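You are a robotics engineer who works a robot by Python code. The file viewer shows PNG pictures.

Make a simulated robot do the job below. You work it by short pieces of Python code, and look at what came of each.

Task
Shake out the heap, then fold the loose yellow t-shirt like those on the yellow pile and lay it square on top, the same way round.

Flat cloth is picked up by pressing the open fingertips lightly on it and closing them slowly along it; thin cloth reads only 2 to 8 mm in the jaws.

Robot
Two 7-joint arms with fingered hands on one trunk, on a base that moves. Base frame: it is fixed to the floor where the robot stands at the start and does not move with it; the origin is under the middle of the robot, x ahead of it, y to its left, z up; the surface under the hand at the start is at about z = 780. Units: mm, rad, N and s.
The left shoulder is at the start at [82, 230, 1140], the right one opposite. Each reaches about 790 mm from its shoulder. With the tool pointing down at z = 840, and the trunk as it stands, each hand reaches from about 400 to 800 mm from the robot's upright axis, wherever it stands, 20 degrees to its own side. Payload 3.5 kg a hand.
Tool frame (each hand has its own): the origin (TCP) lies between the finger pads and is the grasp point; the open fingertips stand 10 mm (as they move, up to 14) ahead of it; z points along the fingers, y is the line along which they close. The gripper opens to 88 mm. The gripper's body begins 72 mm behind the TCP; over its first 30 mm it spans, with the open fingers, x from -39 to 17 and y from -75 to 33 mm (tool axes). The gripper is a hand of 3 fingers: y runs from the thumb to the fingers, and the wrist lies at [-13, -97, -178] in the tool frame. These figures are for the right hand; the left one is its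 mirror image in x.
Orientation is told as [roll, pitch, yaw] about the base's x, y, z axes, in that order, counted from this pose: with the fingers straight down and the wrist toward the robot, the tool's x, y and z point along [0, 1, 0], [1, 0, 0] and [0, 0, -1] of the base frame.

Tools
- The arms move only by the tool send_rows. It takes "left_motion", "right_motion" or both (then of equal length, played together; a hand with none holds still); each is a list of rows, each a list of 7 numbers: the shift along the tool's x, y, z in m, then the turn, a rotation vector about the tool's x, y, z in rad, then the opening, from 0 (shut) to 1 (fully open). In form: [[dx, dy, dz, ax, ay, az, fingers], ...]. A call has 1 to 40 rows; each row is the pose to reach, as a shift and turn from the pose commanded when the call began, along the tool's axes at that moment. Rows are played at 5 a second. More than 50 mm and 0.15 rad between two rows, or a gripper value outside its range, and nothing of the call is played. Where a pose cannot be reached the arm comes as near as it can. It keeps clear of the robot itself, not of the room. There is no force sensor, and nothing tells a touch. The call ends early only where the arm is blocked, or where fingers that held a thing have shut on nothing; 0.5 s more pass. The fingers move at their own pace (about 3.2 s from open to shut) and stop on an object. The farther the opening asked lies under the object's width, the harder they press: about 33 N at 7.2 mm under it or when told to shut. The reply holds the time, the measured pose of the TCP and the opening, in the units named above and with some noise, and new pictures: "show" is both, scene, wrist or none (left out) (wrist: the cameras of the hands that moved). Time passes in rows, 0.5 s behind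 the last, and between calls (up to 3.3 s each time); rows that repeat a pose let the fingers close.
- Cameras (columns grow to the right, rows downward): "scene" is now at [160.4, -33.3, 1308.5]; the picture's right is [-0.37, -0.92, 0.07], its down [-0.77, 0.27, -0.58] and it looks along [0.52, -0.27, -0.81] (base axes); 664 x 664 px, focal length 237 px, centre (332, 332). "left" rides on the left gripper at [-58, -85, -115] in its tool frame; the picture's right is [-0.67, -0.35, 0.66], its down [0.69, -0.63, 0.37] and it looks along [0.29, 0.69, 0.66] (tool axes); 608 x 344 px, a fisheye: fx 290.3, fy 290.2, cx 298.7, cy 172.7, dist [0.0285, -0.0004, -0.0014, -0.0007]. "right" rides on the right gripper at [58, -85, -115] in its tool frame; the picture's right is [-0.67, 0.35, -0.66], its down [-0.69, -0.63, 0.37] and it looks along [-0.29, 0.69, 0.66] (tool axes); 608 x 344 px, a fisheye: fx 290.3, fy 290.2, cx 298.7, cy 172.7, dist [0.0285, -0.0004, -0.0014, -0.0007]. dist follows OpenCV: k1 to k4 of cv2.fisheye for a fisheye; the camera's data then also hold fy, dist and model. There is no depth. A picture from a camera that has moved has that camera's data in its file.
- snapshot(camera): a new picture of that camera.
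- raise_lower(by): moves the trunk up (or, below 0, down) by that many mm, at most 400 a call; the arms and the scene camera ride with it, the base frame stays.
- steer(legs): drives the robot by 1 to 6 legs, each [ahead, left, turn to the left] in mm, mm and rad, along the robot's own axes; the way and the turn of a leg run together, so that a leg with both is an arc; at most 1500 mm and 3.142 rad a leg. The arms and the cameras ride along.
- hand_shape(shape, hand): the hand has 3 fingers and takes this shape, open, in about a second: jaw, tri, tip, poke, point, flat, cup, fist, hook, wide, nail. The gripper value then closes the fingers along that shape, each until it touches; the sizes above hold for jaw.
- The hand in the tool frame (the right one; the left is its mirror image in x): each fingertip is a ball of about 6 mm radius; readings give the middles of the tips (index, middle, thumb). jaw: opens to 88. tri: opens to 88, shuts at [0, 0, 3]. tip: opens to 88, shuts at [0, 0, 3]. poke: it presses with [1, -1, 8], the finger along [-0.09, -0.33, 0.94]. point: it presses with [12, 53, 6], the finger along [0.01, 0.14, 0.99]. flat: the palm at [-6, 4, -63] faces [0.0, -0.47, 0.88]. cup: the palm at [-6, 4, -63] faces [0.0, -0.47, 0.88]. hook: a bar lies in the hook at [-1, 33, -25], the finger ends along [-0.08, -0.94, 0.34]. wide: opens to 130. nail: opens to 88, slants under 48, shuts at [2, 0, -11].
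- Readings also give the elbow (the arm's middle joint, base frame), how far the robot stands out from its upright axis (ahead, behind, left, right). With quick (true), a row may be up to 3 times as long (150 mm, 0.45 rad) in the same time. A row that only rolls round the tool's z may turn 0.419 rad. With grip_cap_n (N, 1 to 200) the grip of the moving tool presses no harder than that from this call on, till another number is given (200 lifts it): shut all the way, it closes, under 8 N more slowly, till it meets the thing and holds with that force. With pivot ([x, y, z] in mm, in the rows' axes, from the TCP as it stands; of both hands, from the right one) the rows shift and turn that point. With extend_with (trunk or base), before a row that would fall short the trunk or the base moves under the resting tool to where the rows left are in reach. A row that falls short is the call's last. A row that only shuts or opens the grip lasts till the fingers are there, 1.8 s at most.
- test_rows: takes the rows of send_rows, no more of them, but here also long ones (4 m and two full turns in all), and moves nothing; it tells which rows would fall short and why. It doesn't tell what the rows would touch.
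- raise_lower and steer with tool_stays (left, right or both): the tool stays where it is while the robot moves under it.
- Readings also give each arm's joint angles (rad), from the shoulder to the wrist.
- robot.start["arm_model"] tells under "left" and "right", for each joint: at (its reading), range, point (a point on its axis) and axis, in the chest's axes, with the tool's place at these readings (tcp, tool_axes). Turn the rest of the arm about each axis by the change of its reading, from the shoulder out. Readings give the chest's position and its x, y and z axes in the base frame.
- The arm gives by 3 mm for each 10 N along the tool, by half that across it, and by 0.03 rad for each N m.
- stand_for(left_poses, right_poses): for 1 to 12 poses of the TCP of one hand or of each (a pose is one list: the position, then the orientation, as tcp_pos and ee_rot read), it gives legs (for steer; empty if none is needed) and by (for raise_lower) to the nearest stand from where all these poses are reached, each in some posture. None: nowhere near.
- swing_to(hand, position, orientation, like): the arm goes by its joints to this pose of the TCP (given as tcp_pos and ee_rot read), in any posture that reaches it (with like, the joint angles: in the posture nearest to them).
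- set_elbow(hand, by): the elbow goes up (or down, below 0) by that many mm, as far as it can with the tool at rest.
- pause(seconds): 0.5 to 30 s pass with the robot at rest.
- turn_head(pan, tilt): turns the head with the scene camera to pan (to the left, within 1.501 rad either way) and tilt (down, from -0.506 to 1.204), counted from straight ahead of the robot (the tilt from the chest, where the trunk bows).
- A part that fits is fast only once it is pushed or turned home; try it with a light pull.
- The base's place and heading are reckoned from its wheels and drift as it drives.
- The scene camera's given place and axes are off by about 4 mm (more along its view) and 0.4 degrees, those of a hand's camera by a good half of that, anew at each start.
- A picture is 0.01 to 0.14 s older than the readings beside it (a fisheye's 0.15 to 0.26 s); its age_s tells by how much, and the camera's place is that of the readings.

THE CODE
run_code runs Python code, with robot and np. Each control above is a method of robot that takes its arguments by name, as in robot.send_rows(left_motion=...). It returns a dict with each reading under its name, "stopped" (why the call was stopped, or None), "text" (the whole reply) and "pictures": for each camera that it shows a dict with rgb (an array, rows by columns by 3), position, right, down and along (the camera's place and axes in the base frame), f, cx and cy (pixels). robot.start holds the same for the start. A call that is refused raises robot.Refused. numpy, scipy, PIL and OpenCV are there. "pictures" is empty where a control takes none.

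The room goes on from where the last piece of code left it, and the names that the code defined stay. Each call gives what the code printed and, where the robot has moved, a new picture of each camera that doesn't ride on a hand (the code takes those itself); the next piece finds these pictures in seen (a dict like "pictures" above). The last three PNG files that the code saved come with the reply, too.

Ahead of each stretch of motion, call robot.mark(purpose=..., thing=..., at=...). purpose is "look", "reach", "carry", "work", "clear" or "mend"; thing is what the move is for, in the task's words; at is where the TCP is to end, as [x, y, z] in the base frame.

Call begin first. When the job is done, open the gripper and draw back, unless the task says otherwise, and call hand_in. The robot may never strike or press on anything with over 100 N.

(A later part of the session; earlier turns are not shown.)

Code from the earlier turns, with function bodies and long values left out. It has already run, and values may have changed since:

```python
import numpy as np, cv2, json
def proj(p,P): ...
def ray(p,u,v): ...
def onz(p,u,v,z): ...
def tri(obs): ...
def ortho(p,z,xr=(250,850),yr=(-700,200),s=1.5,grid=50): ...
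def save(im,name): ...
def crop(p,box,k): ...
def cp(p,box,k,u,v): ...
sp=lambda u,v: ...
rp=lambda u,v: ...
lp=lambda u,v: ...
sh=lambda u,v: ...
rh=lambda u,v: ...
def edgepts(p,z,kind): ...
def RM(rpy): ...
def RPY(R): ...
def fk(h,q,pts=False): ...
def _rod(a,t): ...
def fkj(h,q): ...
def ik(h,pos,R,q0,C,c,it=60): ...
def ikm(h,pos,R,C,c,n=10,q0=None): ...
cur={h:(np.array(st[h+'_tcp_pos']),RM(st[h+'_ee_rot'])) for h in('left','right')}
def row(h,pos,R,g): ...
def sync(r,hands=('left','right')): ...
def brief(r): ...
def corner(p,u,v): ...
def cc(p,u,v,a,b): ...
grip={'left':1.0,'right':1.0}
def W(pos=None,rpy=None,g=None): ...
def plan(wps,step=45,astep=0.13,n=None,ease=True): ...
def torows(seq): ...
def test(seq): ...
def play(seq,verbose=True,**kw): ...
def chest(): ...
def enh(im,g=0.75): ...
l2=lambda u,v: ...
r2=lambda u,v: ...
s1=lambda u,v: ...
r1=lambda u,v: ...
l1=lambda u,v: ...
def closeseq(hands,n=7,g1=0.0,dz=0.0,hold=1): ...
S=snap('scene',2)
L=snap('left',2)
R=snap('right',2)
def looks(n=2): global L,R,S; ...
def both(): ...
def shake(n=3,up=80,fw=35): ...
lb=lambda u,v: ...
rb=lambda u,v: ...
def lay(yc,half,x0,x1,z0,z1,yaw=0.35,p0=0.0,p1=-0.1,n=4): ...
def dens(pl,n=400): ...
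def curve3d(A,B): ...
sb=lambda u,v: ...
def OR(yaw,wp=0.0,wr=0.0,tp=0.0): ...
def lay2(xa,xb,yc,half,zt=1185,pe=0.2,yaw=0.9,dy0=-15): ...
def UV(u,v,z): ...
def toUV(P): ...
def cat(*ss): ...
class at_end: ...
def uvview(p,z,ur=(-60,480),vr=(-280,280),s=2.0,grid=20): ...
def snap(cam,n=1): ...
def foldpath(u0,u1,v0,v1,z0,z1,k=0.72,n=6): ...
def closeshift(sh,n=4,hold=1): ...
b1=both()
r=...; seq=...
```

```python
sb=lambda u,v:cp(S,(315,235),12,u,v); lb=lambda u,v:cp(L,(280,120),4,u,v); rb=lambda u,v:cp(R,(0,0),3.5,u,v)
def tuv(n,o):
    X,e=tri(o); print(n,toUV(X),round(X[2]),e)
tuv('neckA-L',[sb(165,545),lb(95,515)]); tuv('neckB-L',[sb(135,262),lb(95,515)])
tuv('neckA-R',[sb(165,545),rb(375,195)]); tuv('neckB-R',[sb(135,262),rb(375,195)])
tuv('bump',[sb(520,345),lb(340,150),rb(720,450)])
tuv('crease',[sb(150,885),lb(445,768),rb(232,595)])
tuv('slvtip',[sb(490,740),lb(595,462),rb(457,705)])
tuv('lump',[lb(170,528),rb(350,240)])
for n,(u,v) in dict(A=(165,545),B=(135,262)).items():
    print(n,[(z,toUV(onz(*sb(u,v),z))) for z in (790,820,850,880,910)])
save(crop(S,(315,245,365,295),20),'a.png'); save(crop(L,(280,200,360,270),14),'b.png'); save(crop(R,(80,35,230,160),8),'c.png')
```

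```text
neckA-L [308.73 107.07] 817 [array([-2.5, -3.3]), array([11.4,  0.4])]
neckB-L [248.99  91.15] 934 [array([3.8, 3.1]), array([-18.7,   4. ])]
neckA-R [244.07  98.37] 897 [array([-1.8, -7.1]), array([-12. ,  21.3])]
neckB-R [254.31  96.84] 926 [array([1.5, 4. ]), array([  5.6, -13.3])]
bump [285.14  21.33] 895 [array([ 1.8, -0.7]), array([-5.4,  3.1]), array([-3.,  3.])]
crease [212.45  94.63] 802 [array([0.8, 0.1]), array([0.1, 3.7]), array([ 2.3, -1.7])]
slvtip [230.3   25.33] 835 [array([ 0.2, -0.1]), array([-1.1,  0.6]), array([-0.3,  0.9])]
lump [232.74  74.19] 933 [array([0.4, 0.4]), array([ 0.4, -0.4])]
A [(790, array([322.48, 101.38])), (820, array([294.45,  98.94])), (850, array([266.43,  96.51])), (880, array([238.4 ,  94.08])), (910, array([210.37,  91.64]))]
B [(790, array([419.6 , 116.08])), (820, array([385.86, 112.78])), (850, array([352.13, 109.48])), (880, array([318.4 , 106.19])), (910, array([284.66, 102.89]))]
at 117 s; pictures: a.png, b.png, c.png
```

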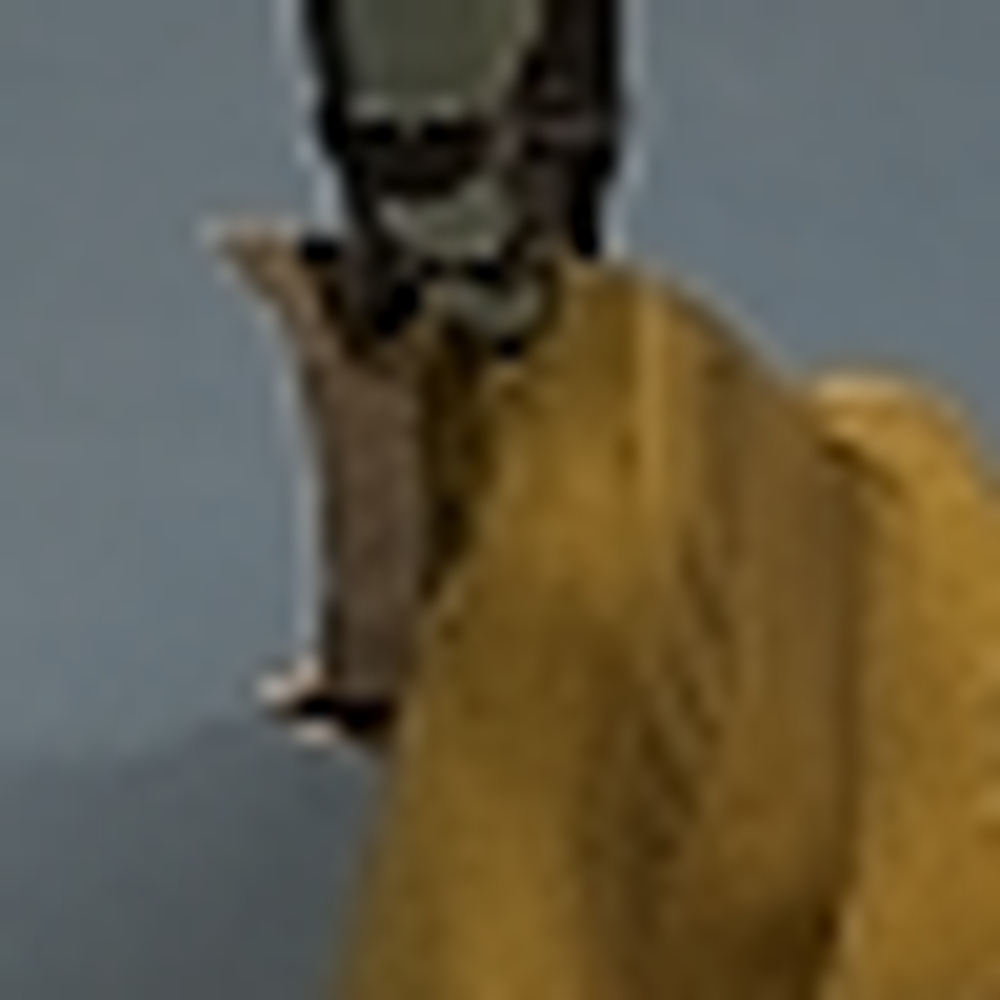

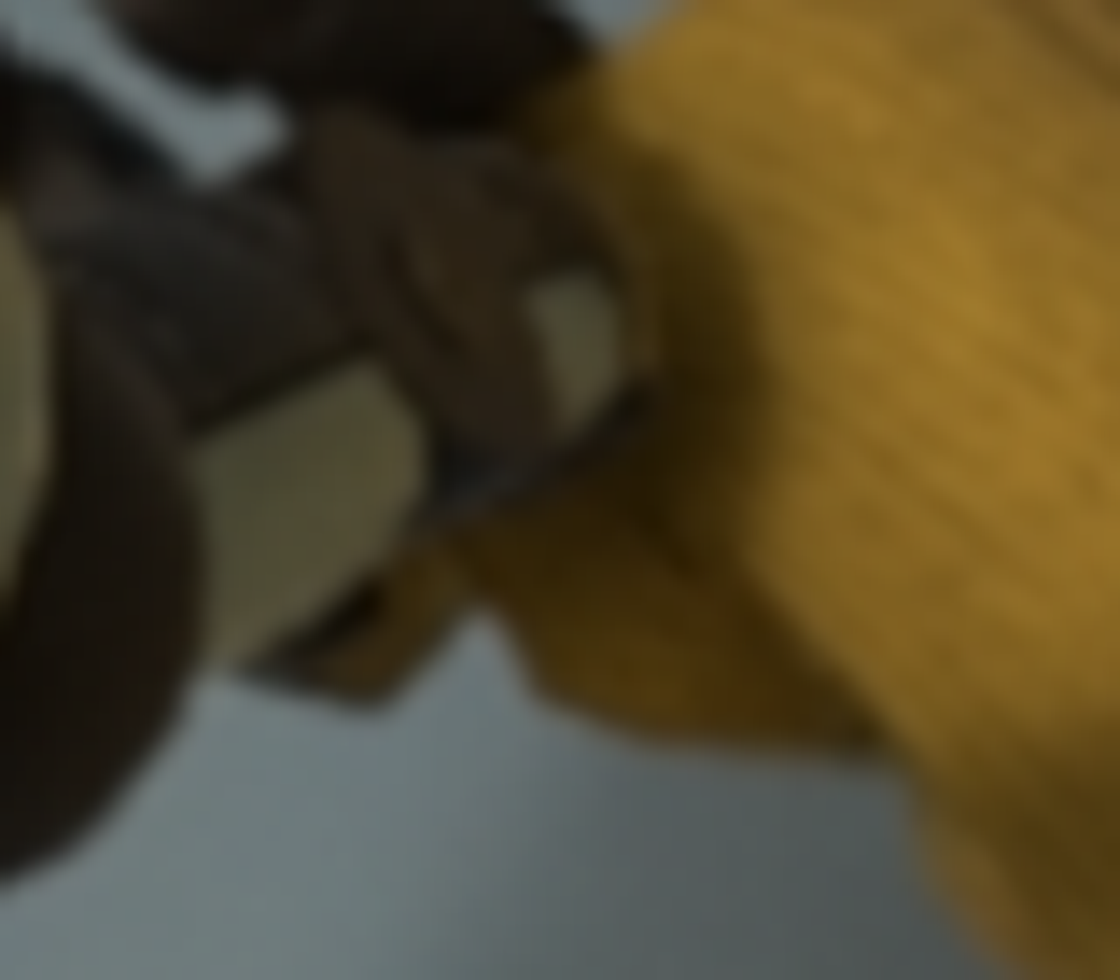

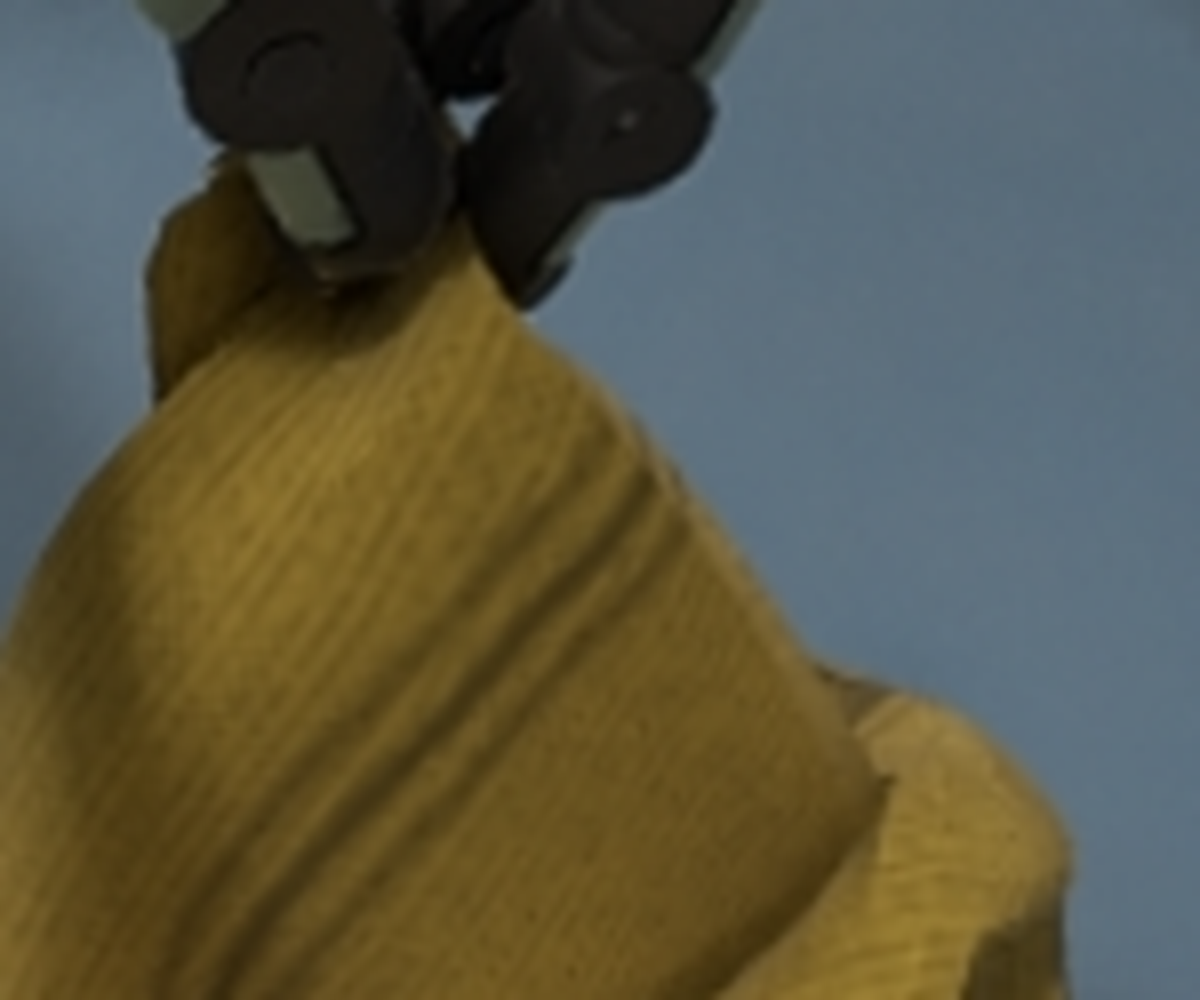

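```python
robot.mark(purpose='mend',thing='the t-shirt (dropped right shoulder corner)',at=[float(x) for x in UV(110,72,862)])
seq=plan({'left':[W(UV(180,71,912),OR(-0.35,0.05,-0.13)),W(UV(110,72,862),OR(-0.6,0.05,-0.13))],'right':[W(UV(250,-75,930),OR(0.5,0,0.05),0.2),W(UV(240,-85,925),OR(0.8,0,0),0.35)]},step=22)
if test(seq): r=play(seq)
looks(3); save(both(),'a.png'); save(crop(S,(290,250,430,420),7),'b.png')
```

```text
TEST 8 rows: every row is in reach
left fingertips at the last pose, as now bent (base frame): [[446.0, -445.0, 858.0], [448.0, -427.0, 860.0], [441.0, -437.0, 862.0]]
right fingertips at the last pose, as now bent (base frame): [[548.0, -596.0, 925.0], [560.0, -610.0, 924.0], [556.0, -600.0, 925.0]]
t 120.1 stopped None
left [441.9, -434.3, 861.3] [-0.136, -0.026, -0.712] gap 0.0 elbow [396.0, -82.0, 1163.0] q [ 1.77  0.86 -1.76  2.17  0.95 -0.9   1.75]
right [551.4, -604.6, 925.1] [0.0, -0.005, 0.688] gap 27.6 elbow [282.0, -884.0, 1113.0] q [ 1.33  1.21 -1.09  1.88  1.66 -1.07  0.57]
left err [ 2.18 -0.44 -0.7 ]
right err [ 0.22 -0.08  0.1 ]
at 120 s; pictures: scene, a.png, b.png
```

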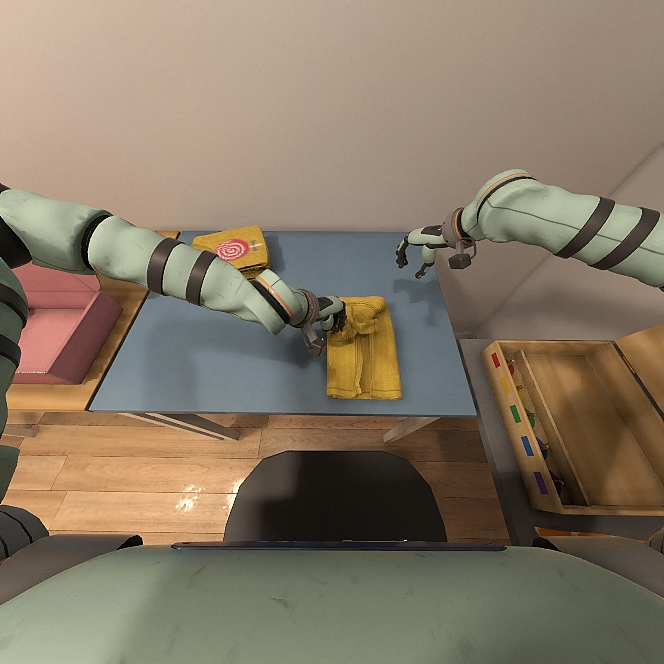

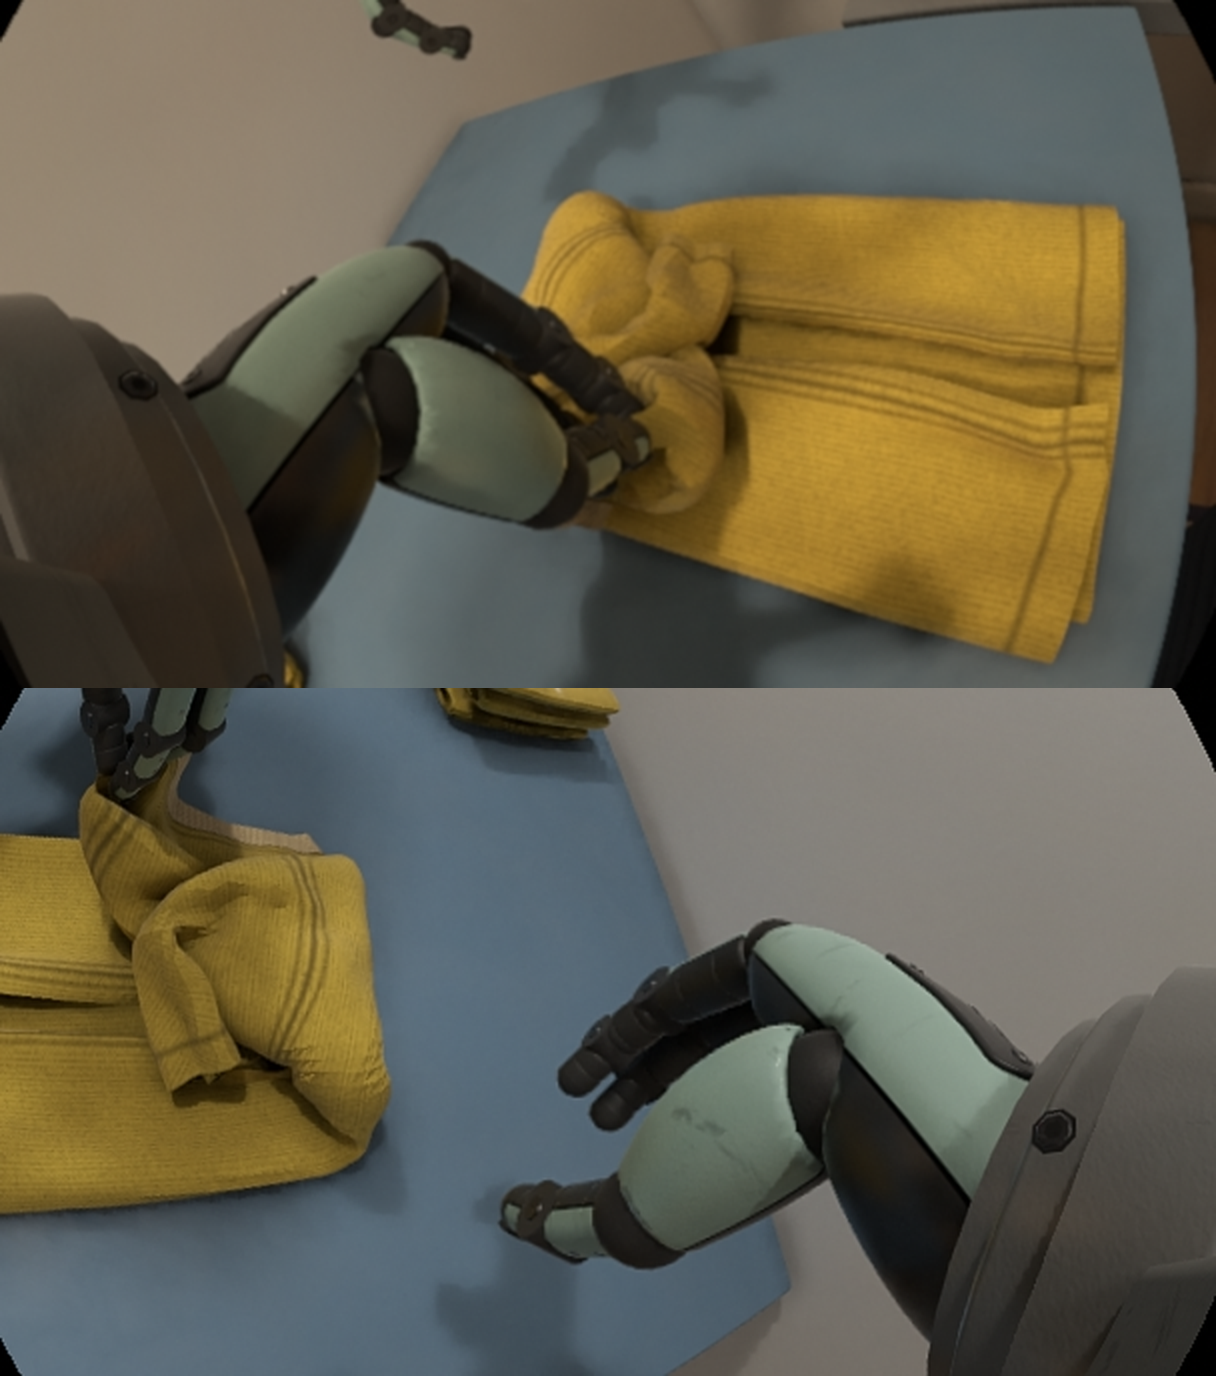

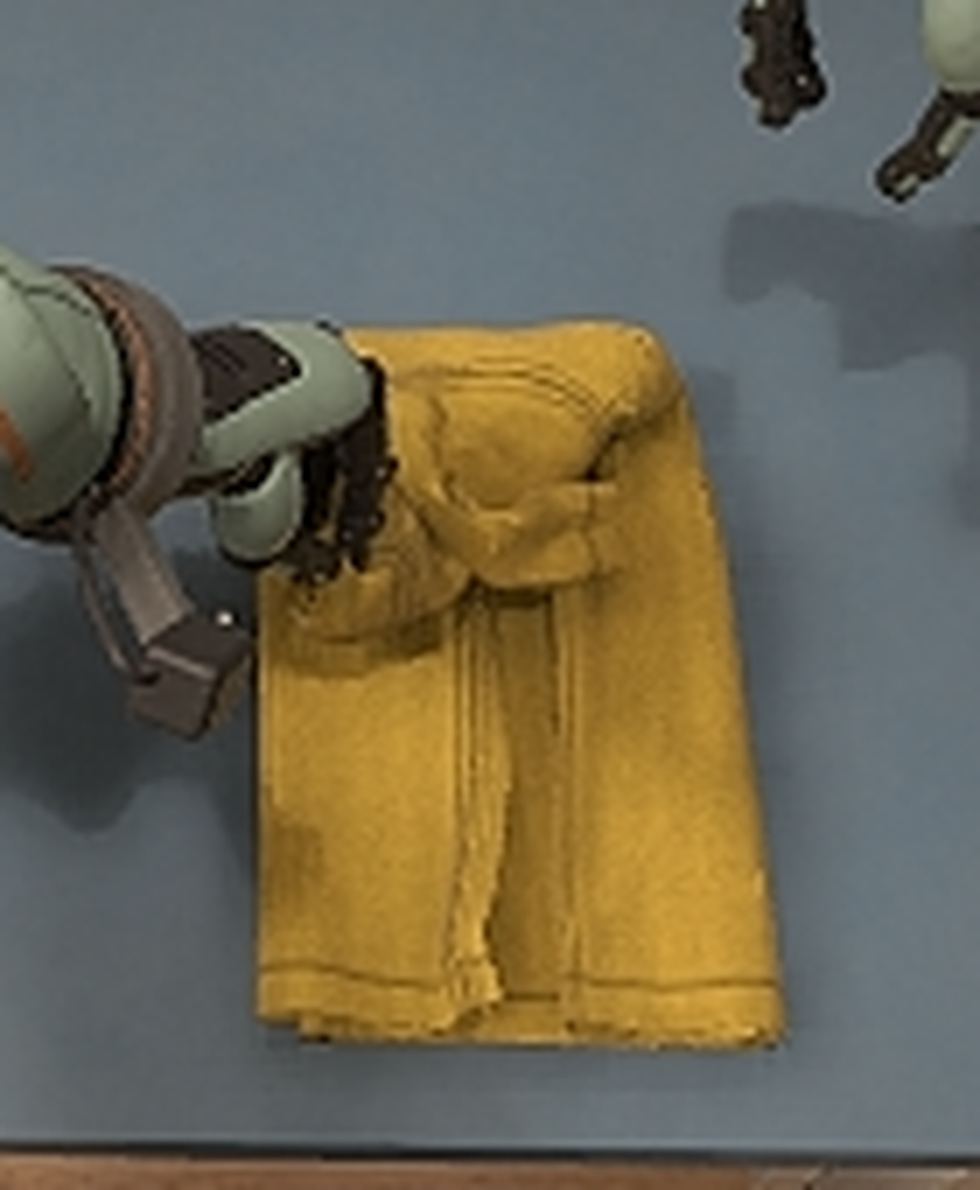

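```python
sb=lambda u,v:cp(S,(290,250),7,u,v); lb=lambda u,v:(L,u/2-.5,v/2-.5); rb=lambda u,v:(R,u/2-.5,(v-688)/2-.5)
B=[sb(*p) for p in dens([(150,338),(345,330),(480,328),(600,318)])]
for n,q in dict(corner=(352,858),e1=(366,900),e2=(375,980),e3=(386,1070)).items():
    c3=curve3d([rb(*q)],B)[0]; print(n,toUV(c3[:3]),c3[2:])
tuv('bend',[sb(645,325),lb(585,192),rb(390,1090)])
tuv('slv',[sb(590,580),lb(730,250),rb(173,1090)])
for n,q in dict(corner=(352,858),neck=(308,835),seamtop=(305,855)).items():
    print(n,[(z,toUV(onz(*rb(*q),z))) for z in (790,805,820,835,850)])
Rprev=R
save(enh(crop(R,(20,0,220,250),5)),'a.png')
```

```text
corner [217.33  58.37] [845.69 195.     0.07]
e1 [229.11  46.97] [832.45 223.     0.1 ]
e2 [228.31   3.11] [838.79 333.     0.09]
e3 [239.75 -27.79] [825.15 399.    14.7 ]
bend [231.39 -42.87] 834 [array([1.1, 1.4]), array([-5.3,  1.3]), array([-1.2,  0.8])]
slv [149.75 -30.13] 802 [array([ 2.9, -1. ]), array([1.6, 5.4]), array([-0.5, -4.6])]
corner [(790, array([239.76, 105.58])), (805, array([233.71,  92.86])), (820, array([227.66,  80.14])), (835, array([221.62,  67.42])), (850, array([215.57,  54.7 ]))]
neck [(790, array([213.06, 115.51])), (805, array([208.61, 102.19])), (820, array([204.17,  88.87])), (835, array([199.73,  75.56])), (850, array([195.29,  62.24]))]
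seamtop [(790, array([211.85, 101.01])), (805, array([207.48,  88.56])), (820, array([203.11,  76.12])), (835, array([198.74,  63.67])), (850, array([194.37,  51.22]))]
at 120 s; pictures: a.png
```

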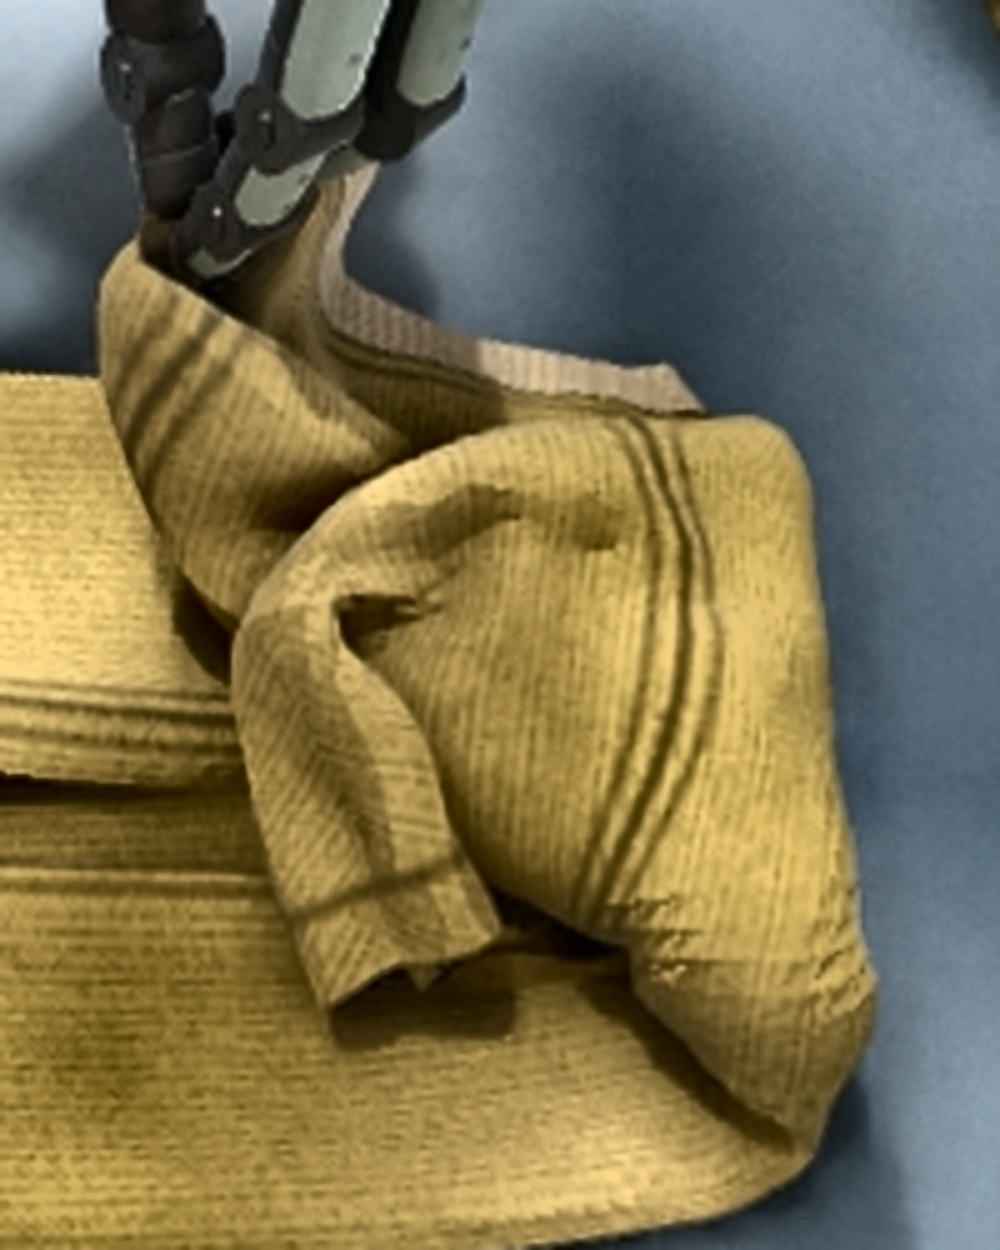

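```python
robot.mark(purpose='mend',thing='the t-shirt (dropped right shoulder corner)',at=[float(x) for x in UV(222,78,870)])
seq=plan({'right':[W(UV(235,0,905),OR(1.25,0,0),0.45),W(UV(224,76,875),OR(1.55,0,0),0.5)]},step=30)
with at_end(seq): dn=plan({'right':[W(UV(220,78,795))]},step=25)
if test(cat(seq,dn)): r=play(seq)
looks(3); save(both(),'a.png'); save(enh(crop(R,(100,0,400,344),3.5)),'b.png')
```

```text
TEST 11 rows: every row is in reach
right fingertips at the last pose, as now bent (base frame): [[548.0, -419.0, 792.0], [562.0, -421.0, 791.0], [547.0, -462.0, 792.0]]
t 122.7 stopped None
left [442.2, -434.2, 860.8] [-0.133, -0.031, -0.712] gap 0.0 elbow [397.0, -82.0, 1161.0] q [ 1.76  0.86 -1.75  2.17  0.94 -0.91  1.76]
right [553.7, -443.0, 874.7] [0.0, 0.003, 1.436] gap 42.8 elbow [363.0, -759.0, 1053.0] q [ 1.38  0.67 -1.09  1.45  1.99 -1.22 -0.22]
right err [ 0.26 -0.26 -0.3 ]
at 123 s; pictures: scene, a.png, b.png
```

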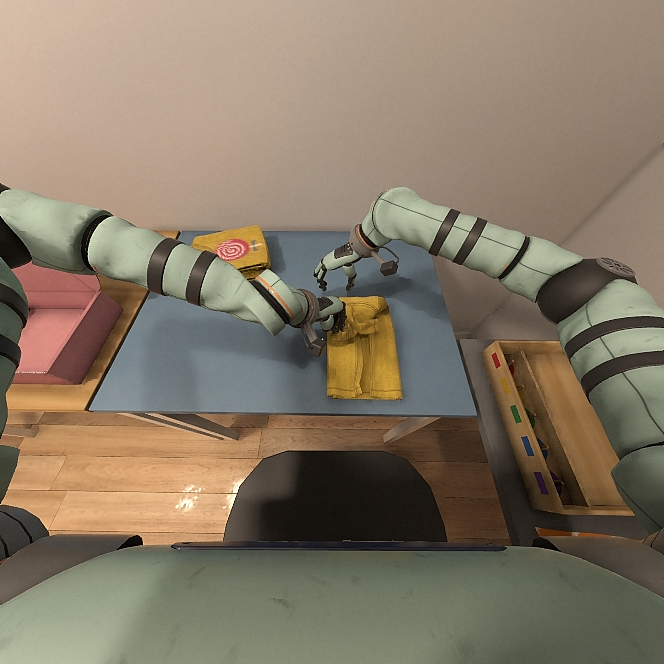

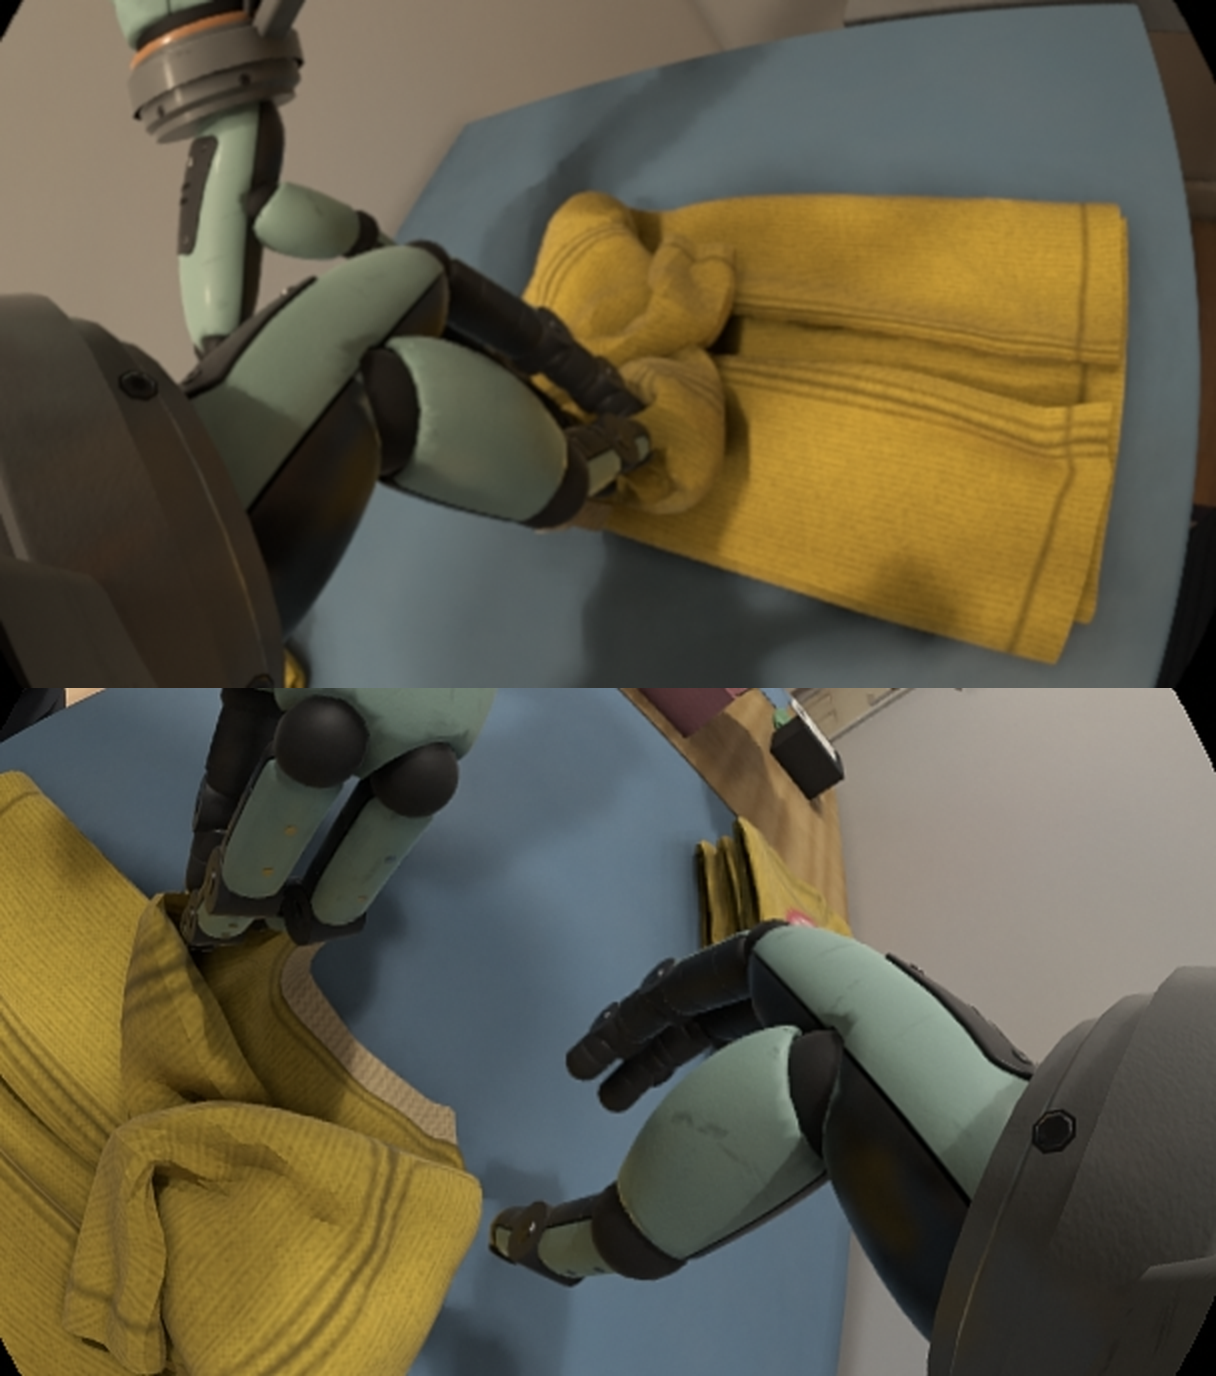

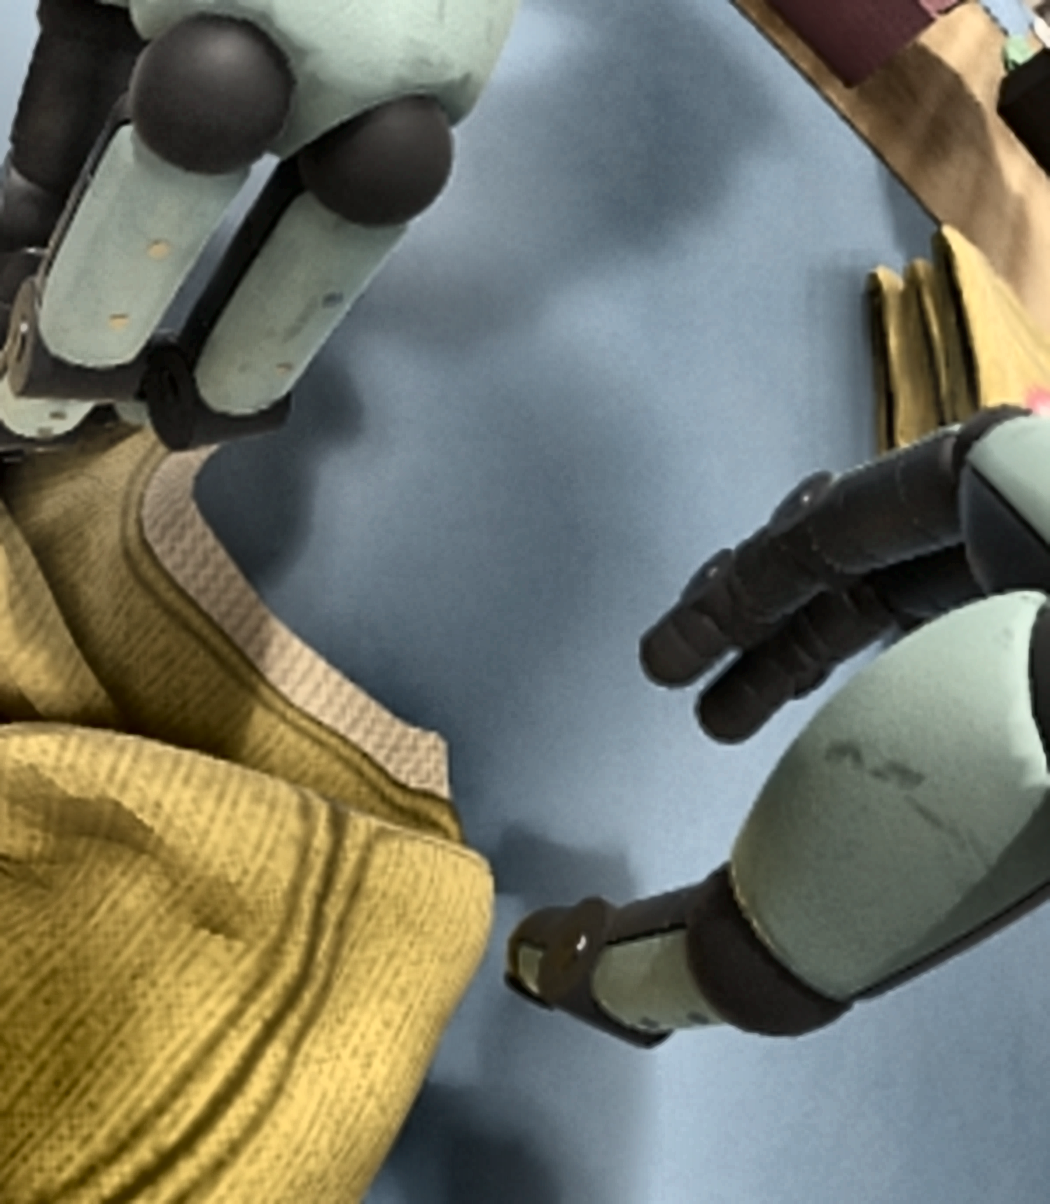

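```python
ra=lambda u,v:cp(Rprev,(20,0),5,u,v); rb=lambda u,v:cp(R,(100,0),3.5,u,v)
tuv('neck',[ra(665,365),rb(443,735)]); tuv('seamtop',[ra(622,418),rb(335,805)]); tuv('seamtop2',[ra(668,420),rb(372,822)]); tuv('corner',[ra(785,428),rb(488,865)]); tuv('collarbase',[ra(708,412),rb(452,805)])
save(np.hstack([uvview(p,825,(120,270),(-20,130),4.5) for p in (Rprev,R)]),'a.png')
```

```text
neck [207.11  97.37] 811 [array([1.2, 0.3]), array([-1.3, -1.3])]
seamtop [191.27  57.  ] 841 [array([1.7, 0.5]), array([-1.9, -2. ])]
seamtop2 [198.79  58.87] 840 [array([0.6, 0.2]), array([-0.7, -0.8])]
corner [224.47  71.35] 830 [array([-0.3,  0. ]), array([0.4, 0.2])]
collarbase [215.35  83.77] 815 [array([1.3, 0.2]), array([-1.5, -1.2])]
at 123 s; pictures: a.png
```

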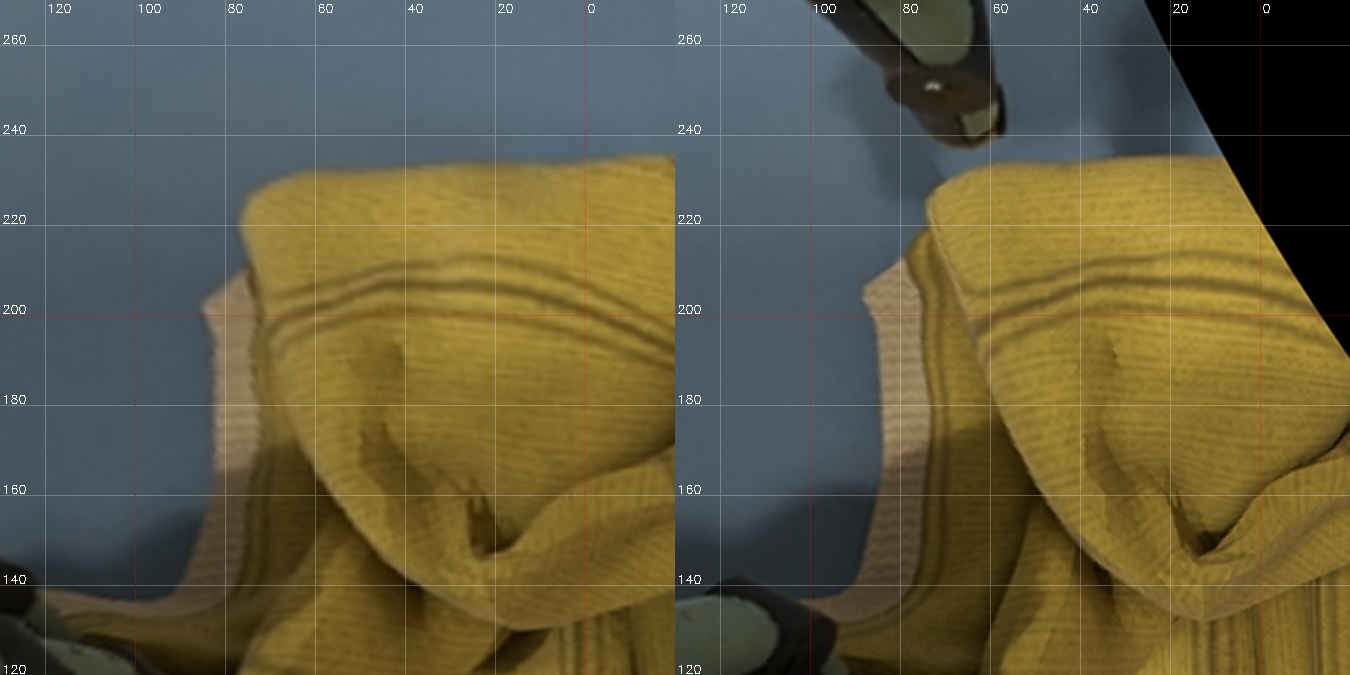

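```python
seq=plan({'right':[W(UV(218,78,850),OR(1.6,0,0),0.55),W(UV(218,77,793))]},step=18)
if test(seq): r=play(seq); print(r['right_fingertips'])
looks(2); save(both(),'a.png')
```

```text
TEST 5 rows: every row is in reach
right fingertips at the last pose, as now bent (base frame): [[545.0, -413.0, 790.0], [559.0, -414.0, 789.0], [546.0, -469.0, 790.0]]
t 124.3 stopped None
left [441.5, -434.1, 860.9] [-0.133, -0.033, -0.712] gap 0.0 elbow [397.0, -82.0, 1161.0] q [ 1.76  0.85 -1.76  2.17  0.94 -0.91  1.76]
right [548.1, -440.5, 796.8] [0.0, 0.009, 1.487] gap 48.8 elbow [354.0, -745.0, 1007.0] q [ 1.25  0.58 -1.1   1.34  1.91 -1.16 -0.4 ]
right err [0.51 0.57 3.8 ]
[[5.1, 29.4, 2.9], [-8.7, 30.0, 3.7], [-1.2, -32.0, 3.1]]
at 124 s; pictures: scene, a.png
```

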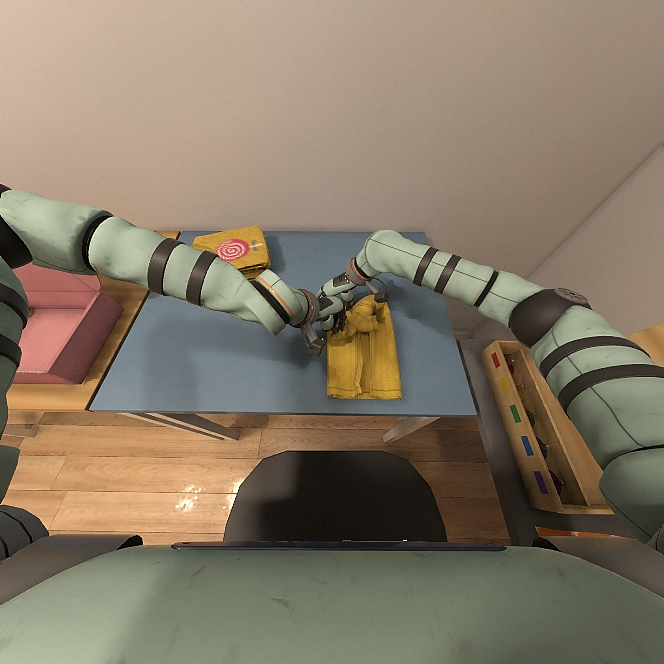

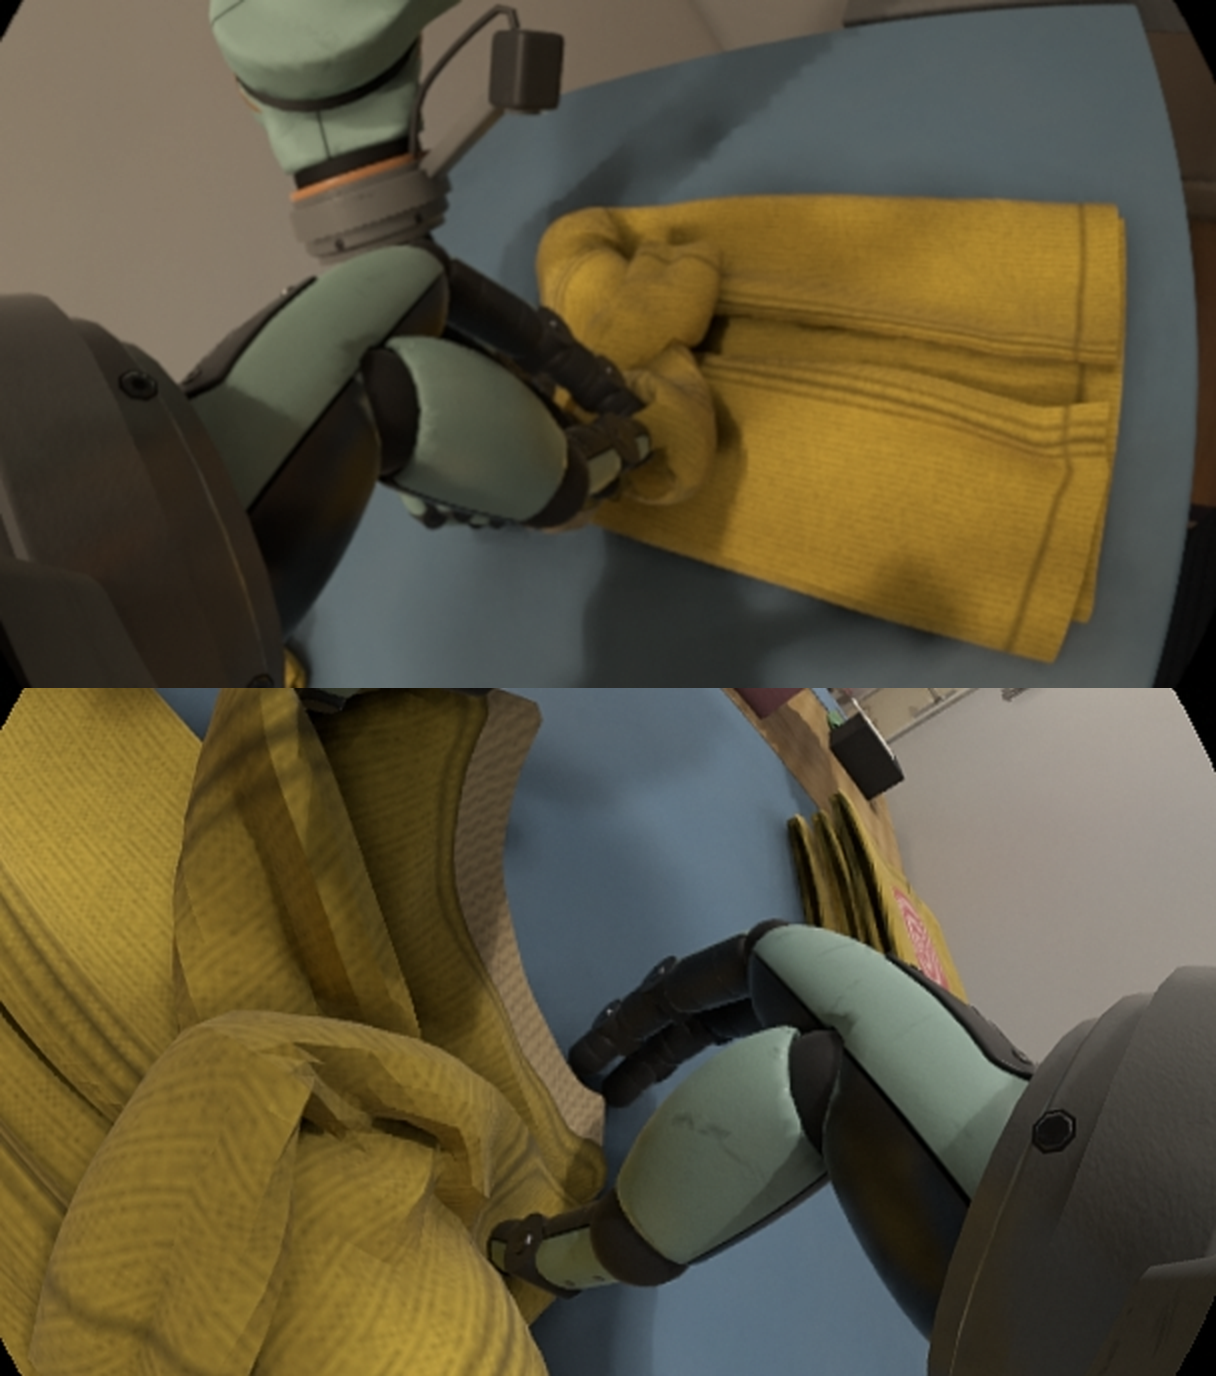

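```python
seq={'right':[(cur['right'][0]+[0,0,2.5],cur['right'][1],0.55)]}
with at_end(seq): c_=closeseq(['right'],n=7,hold=1)
r=play(cat(seq,c_)); print(r['right_fingertips'])
looks(1); b1=both()
seq=plan({'right':[W(UV(221,70,845))]},step=18)
r=play(seq); print(r['right_fingertips'])
looks(2); save(np.vstack([b1[688:],both()[688:]]),'a.png'); save(crop(S,(290,250,430,420),7),'b.png')
```

```text
t 129.0 stopped None
left [442.1, -434.3, 860.9] [-0.133, -0.031, -0.712] gap 0.0 elbow [397.0, -82.0, 1161.0] q [ 1.76  0.86 -1.75  2.17  0.94 -0.91  1.76]
right [548.0, -441.3, 796.1] [0.002, 0.0, 1.487] gap 7.3 elbow [353.0, -747.0, 1006.0] q [ 1.25  0.58 -1.09  1.35  1.92 -1.15 -0.4 ]
right err [ 0.41 -0.23  0.6 ]
[[5.6, 8.7, 3.4], [-6.6, 9.9, 2.5], [1.6, -2.3, -0.1]]
t 130.2 stopped None
left [442.0, -434.3, 860.9] [-0.133, -0.031, -0.712] gap 0.0 elbow [396.0, -82.0, 1162.0] q [ 1.76  0.85 -1.76  2.17  0.94 -0.91  1.76]
right [549.9, -448.3, 845.4] [0.0, 0.0, 1.487] gap 3.4 elbow [358.0, -759.0, 1037.0] q [ 1.33  0.65 -1.09  1.42  2.   -1.2  -0.33]
right err [0.12 0.07 0.4 ]
[[5.6, 8.7, 3.4], [-12.2, 8.3, 1.9], [1.9, -3.0, 0.8]]
at 130 s; pictures: scene, a.png, b.png
```

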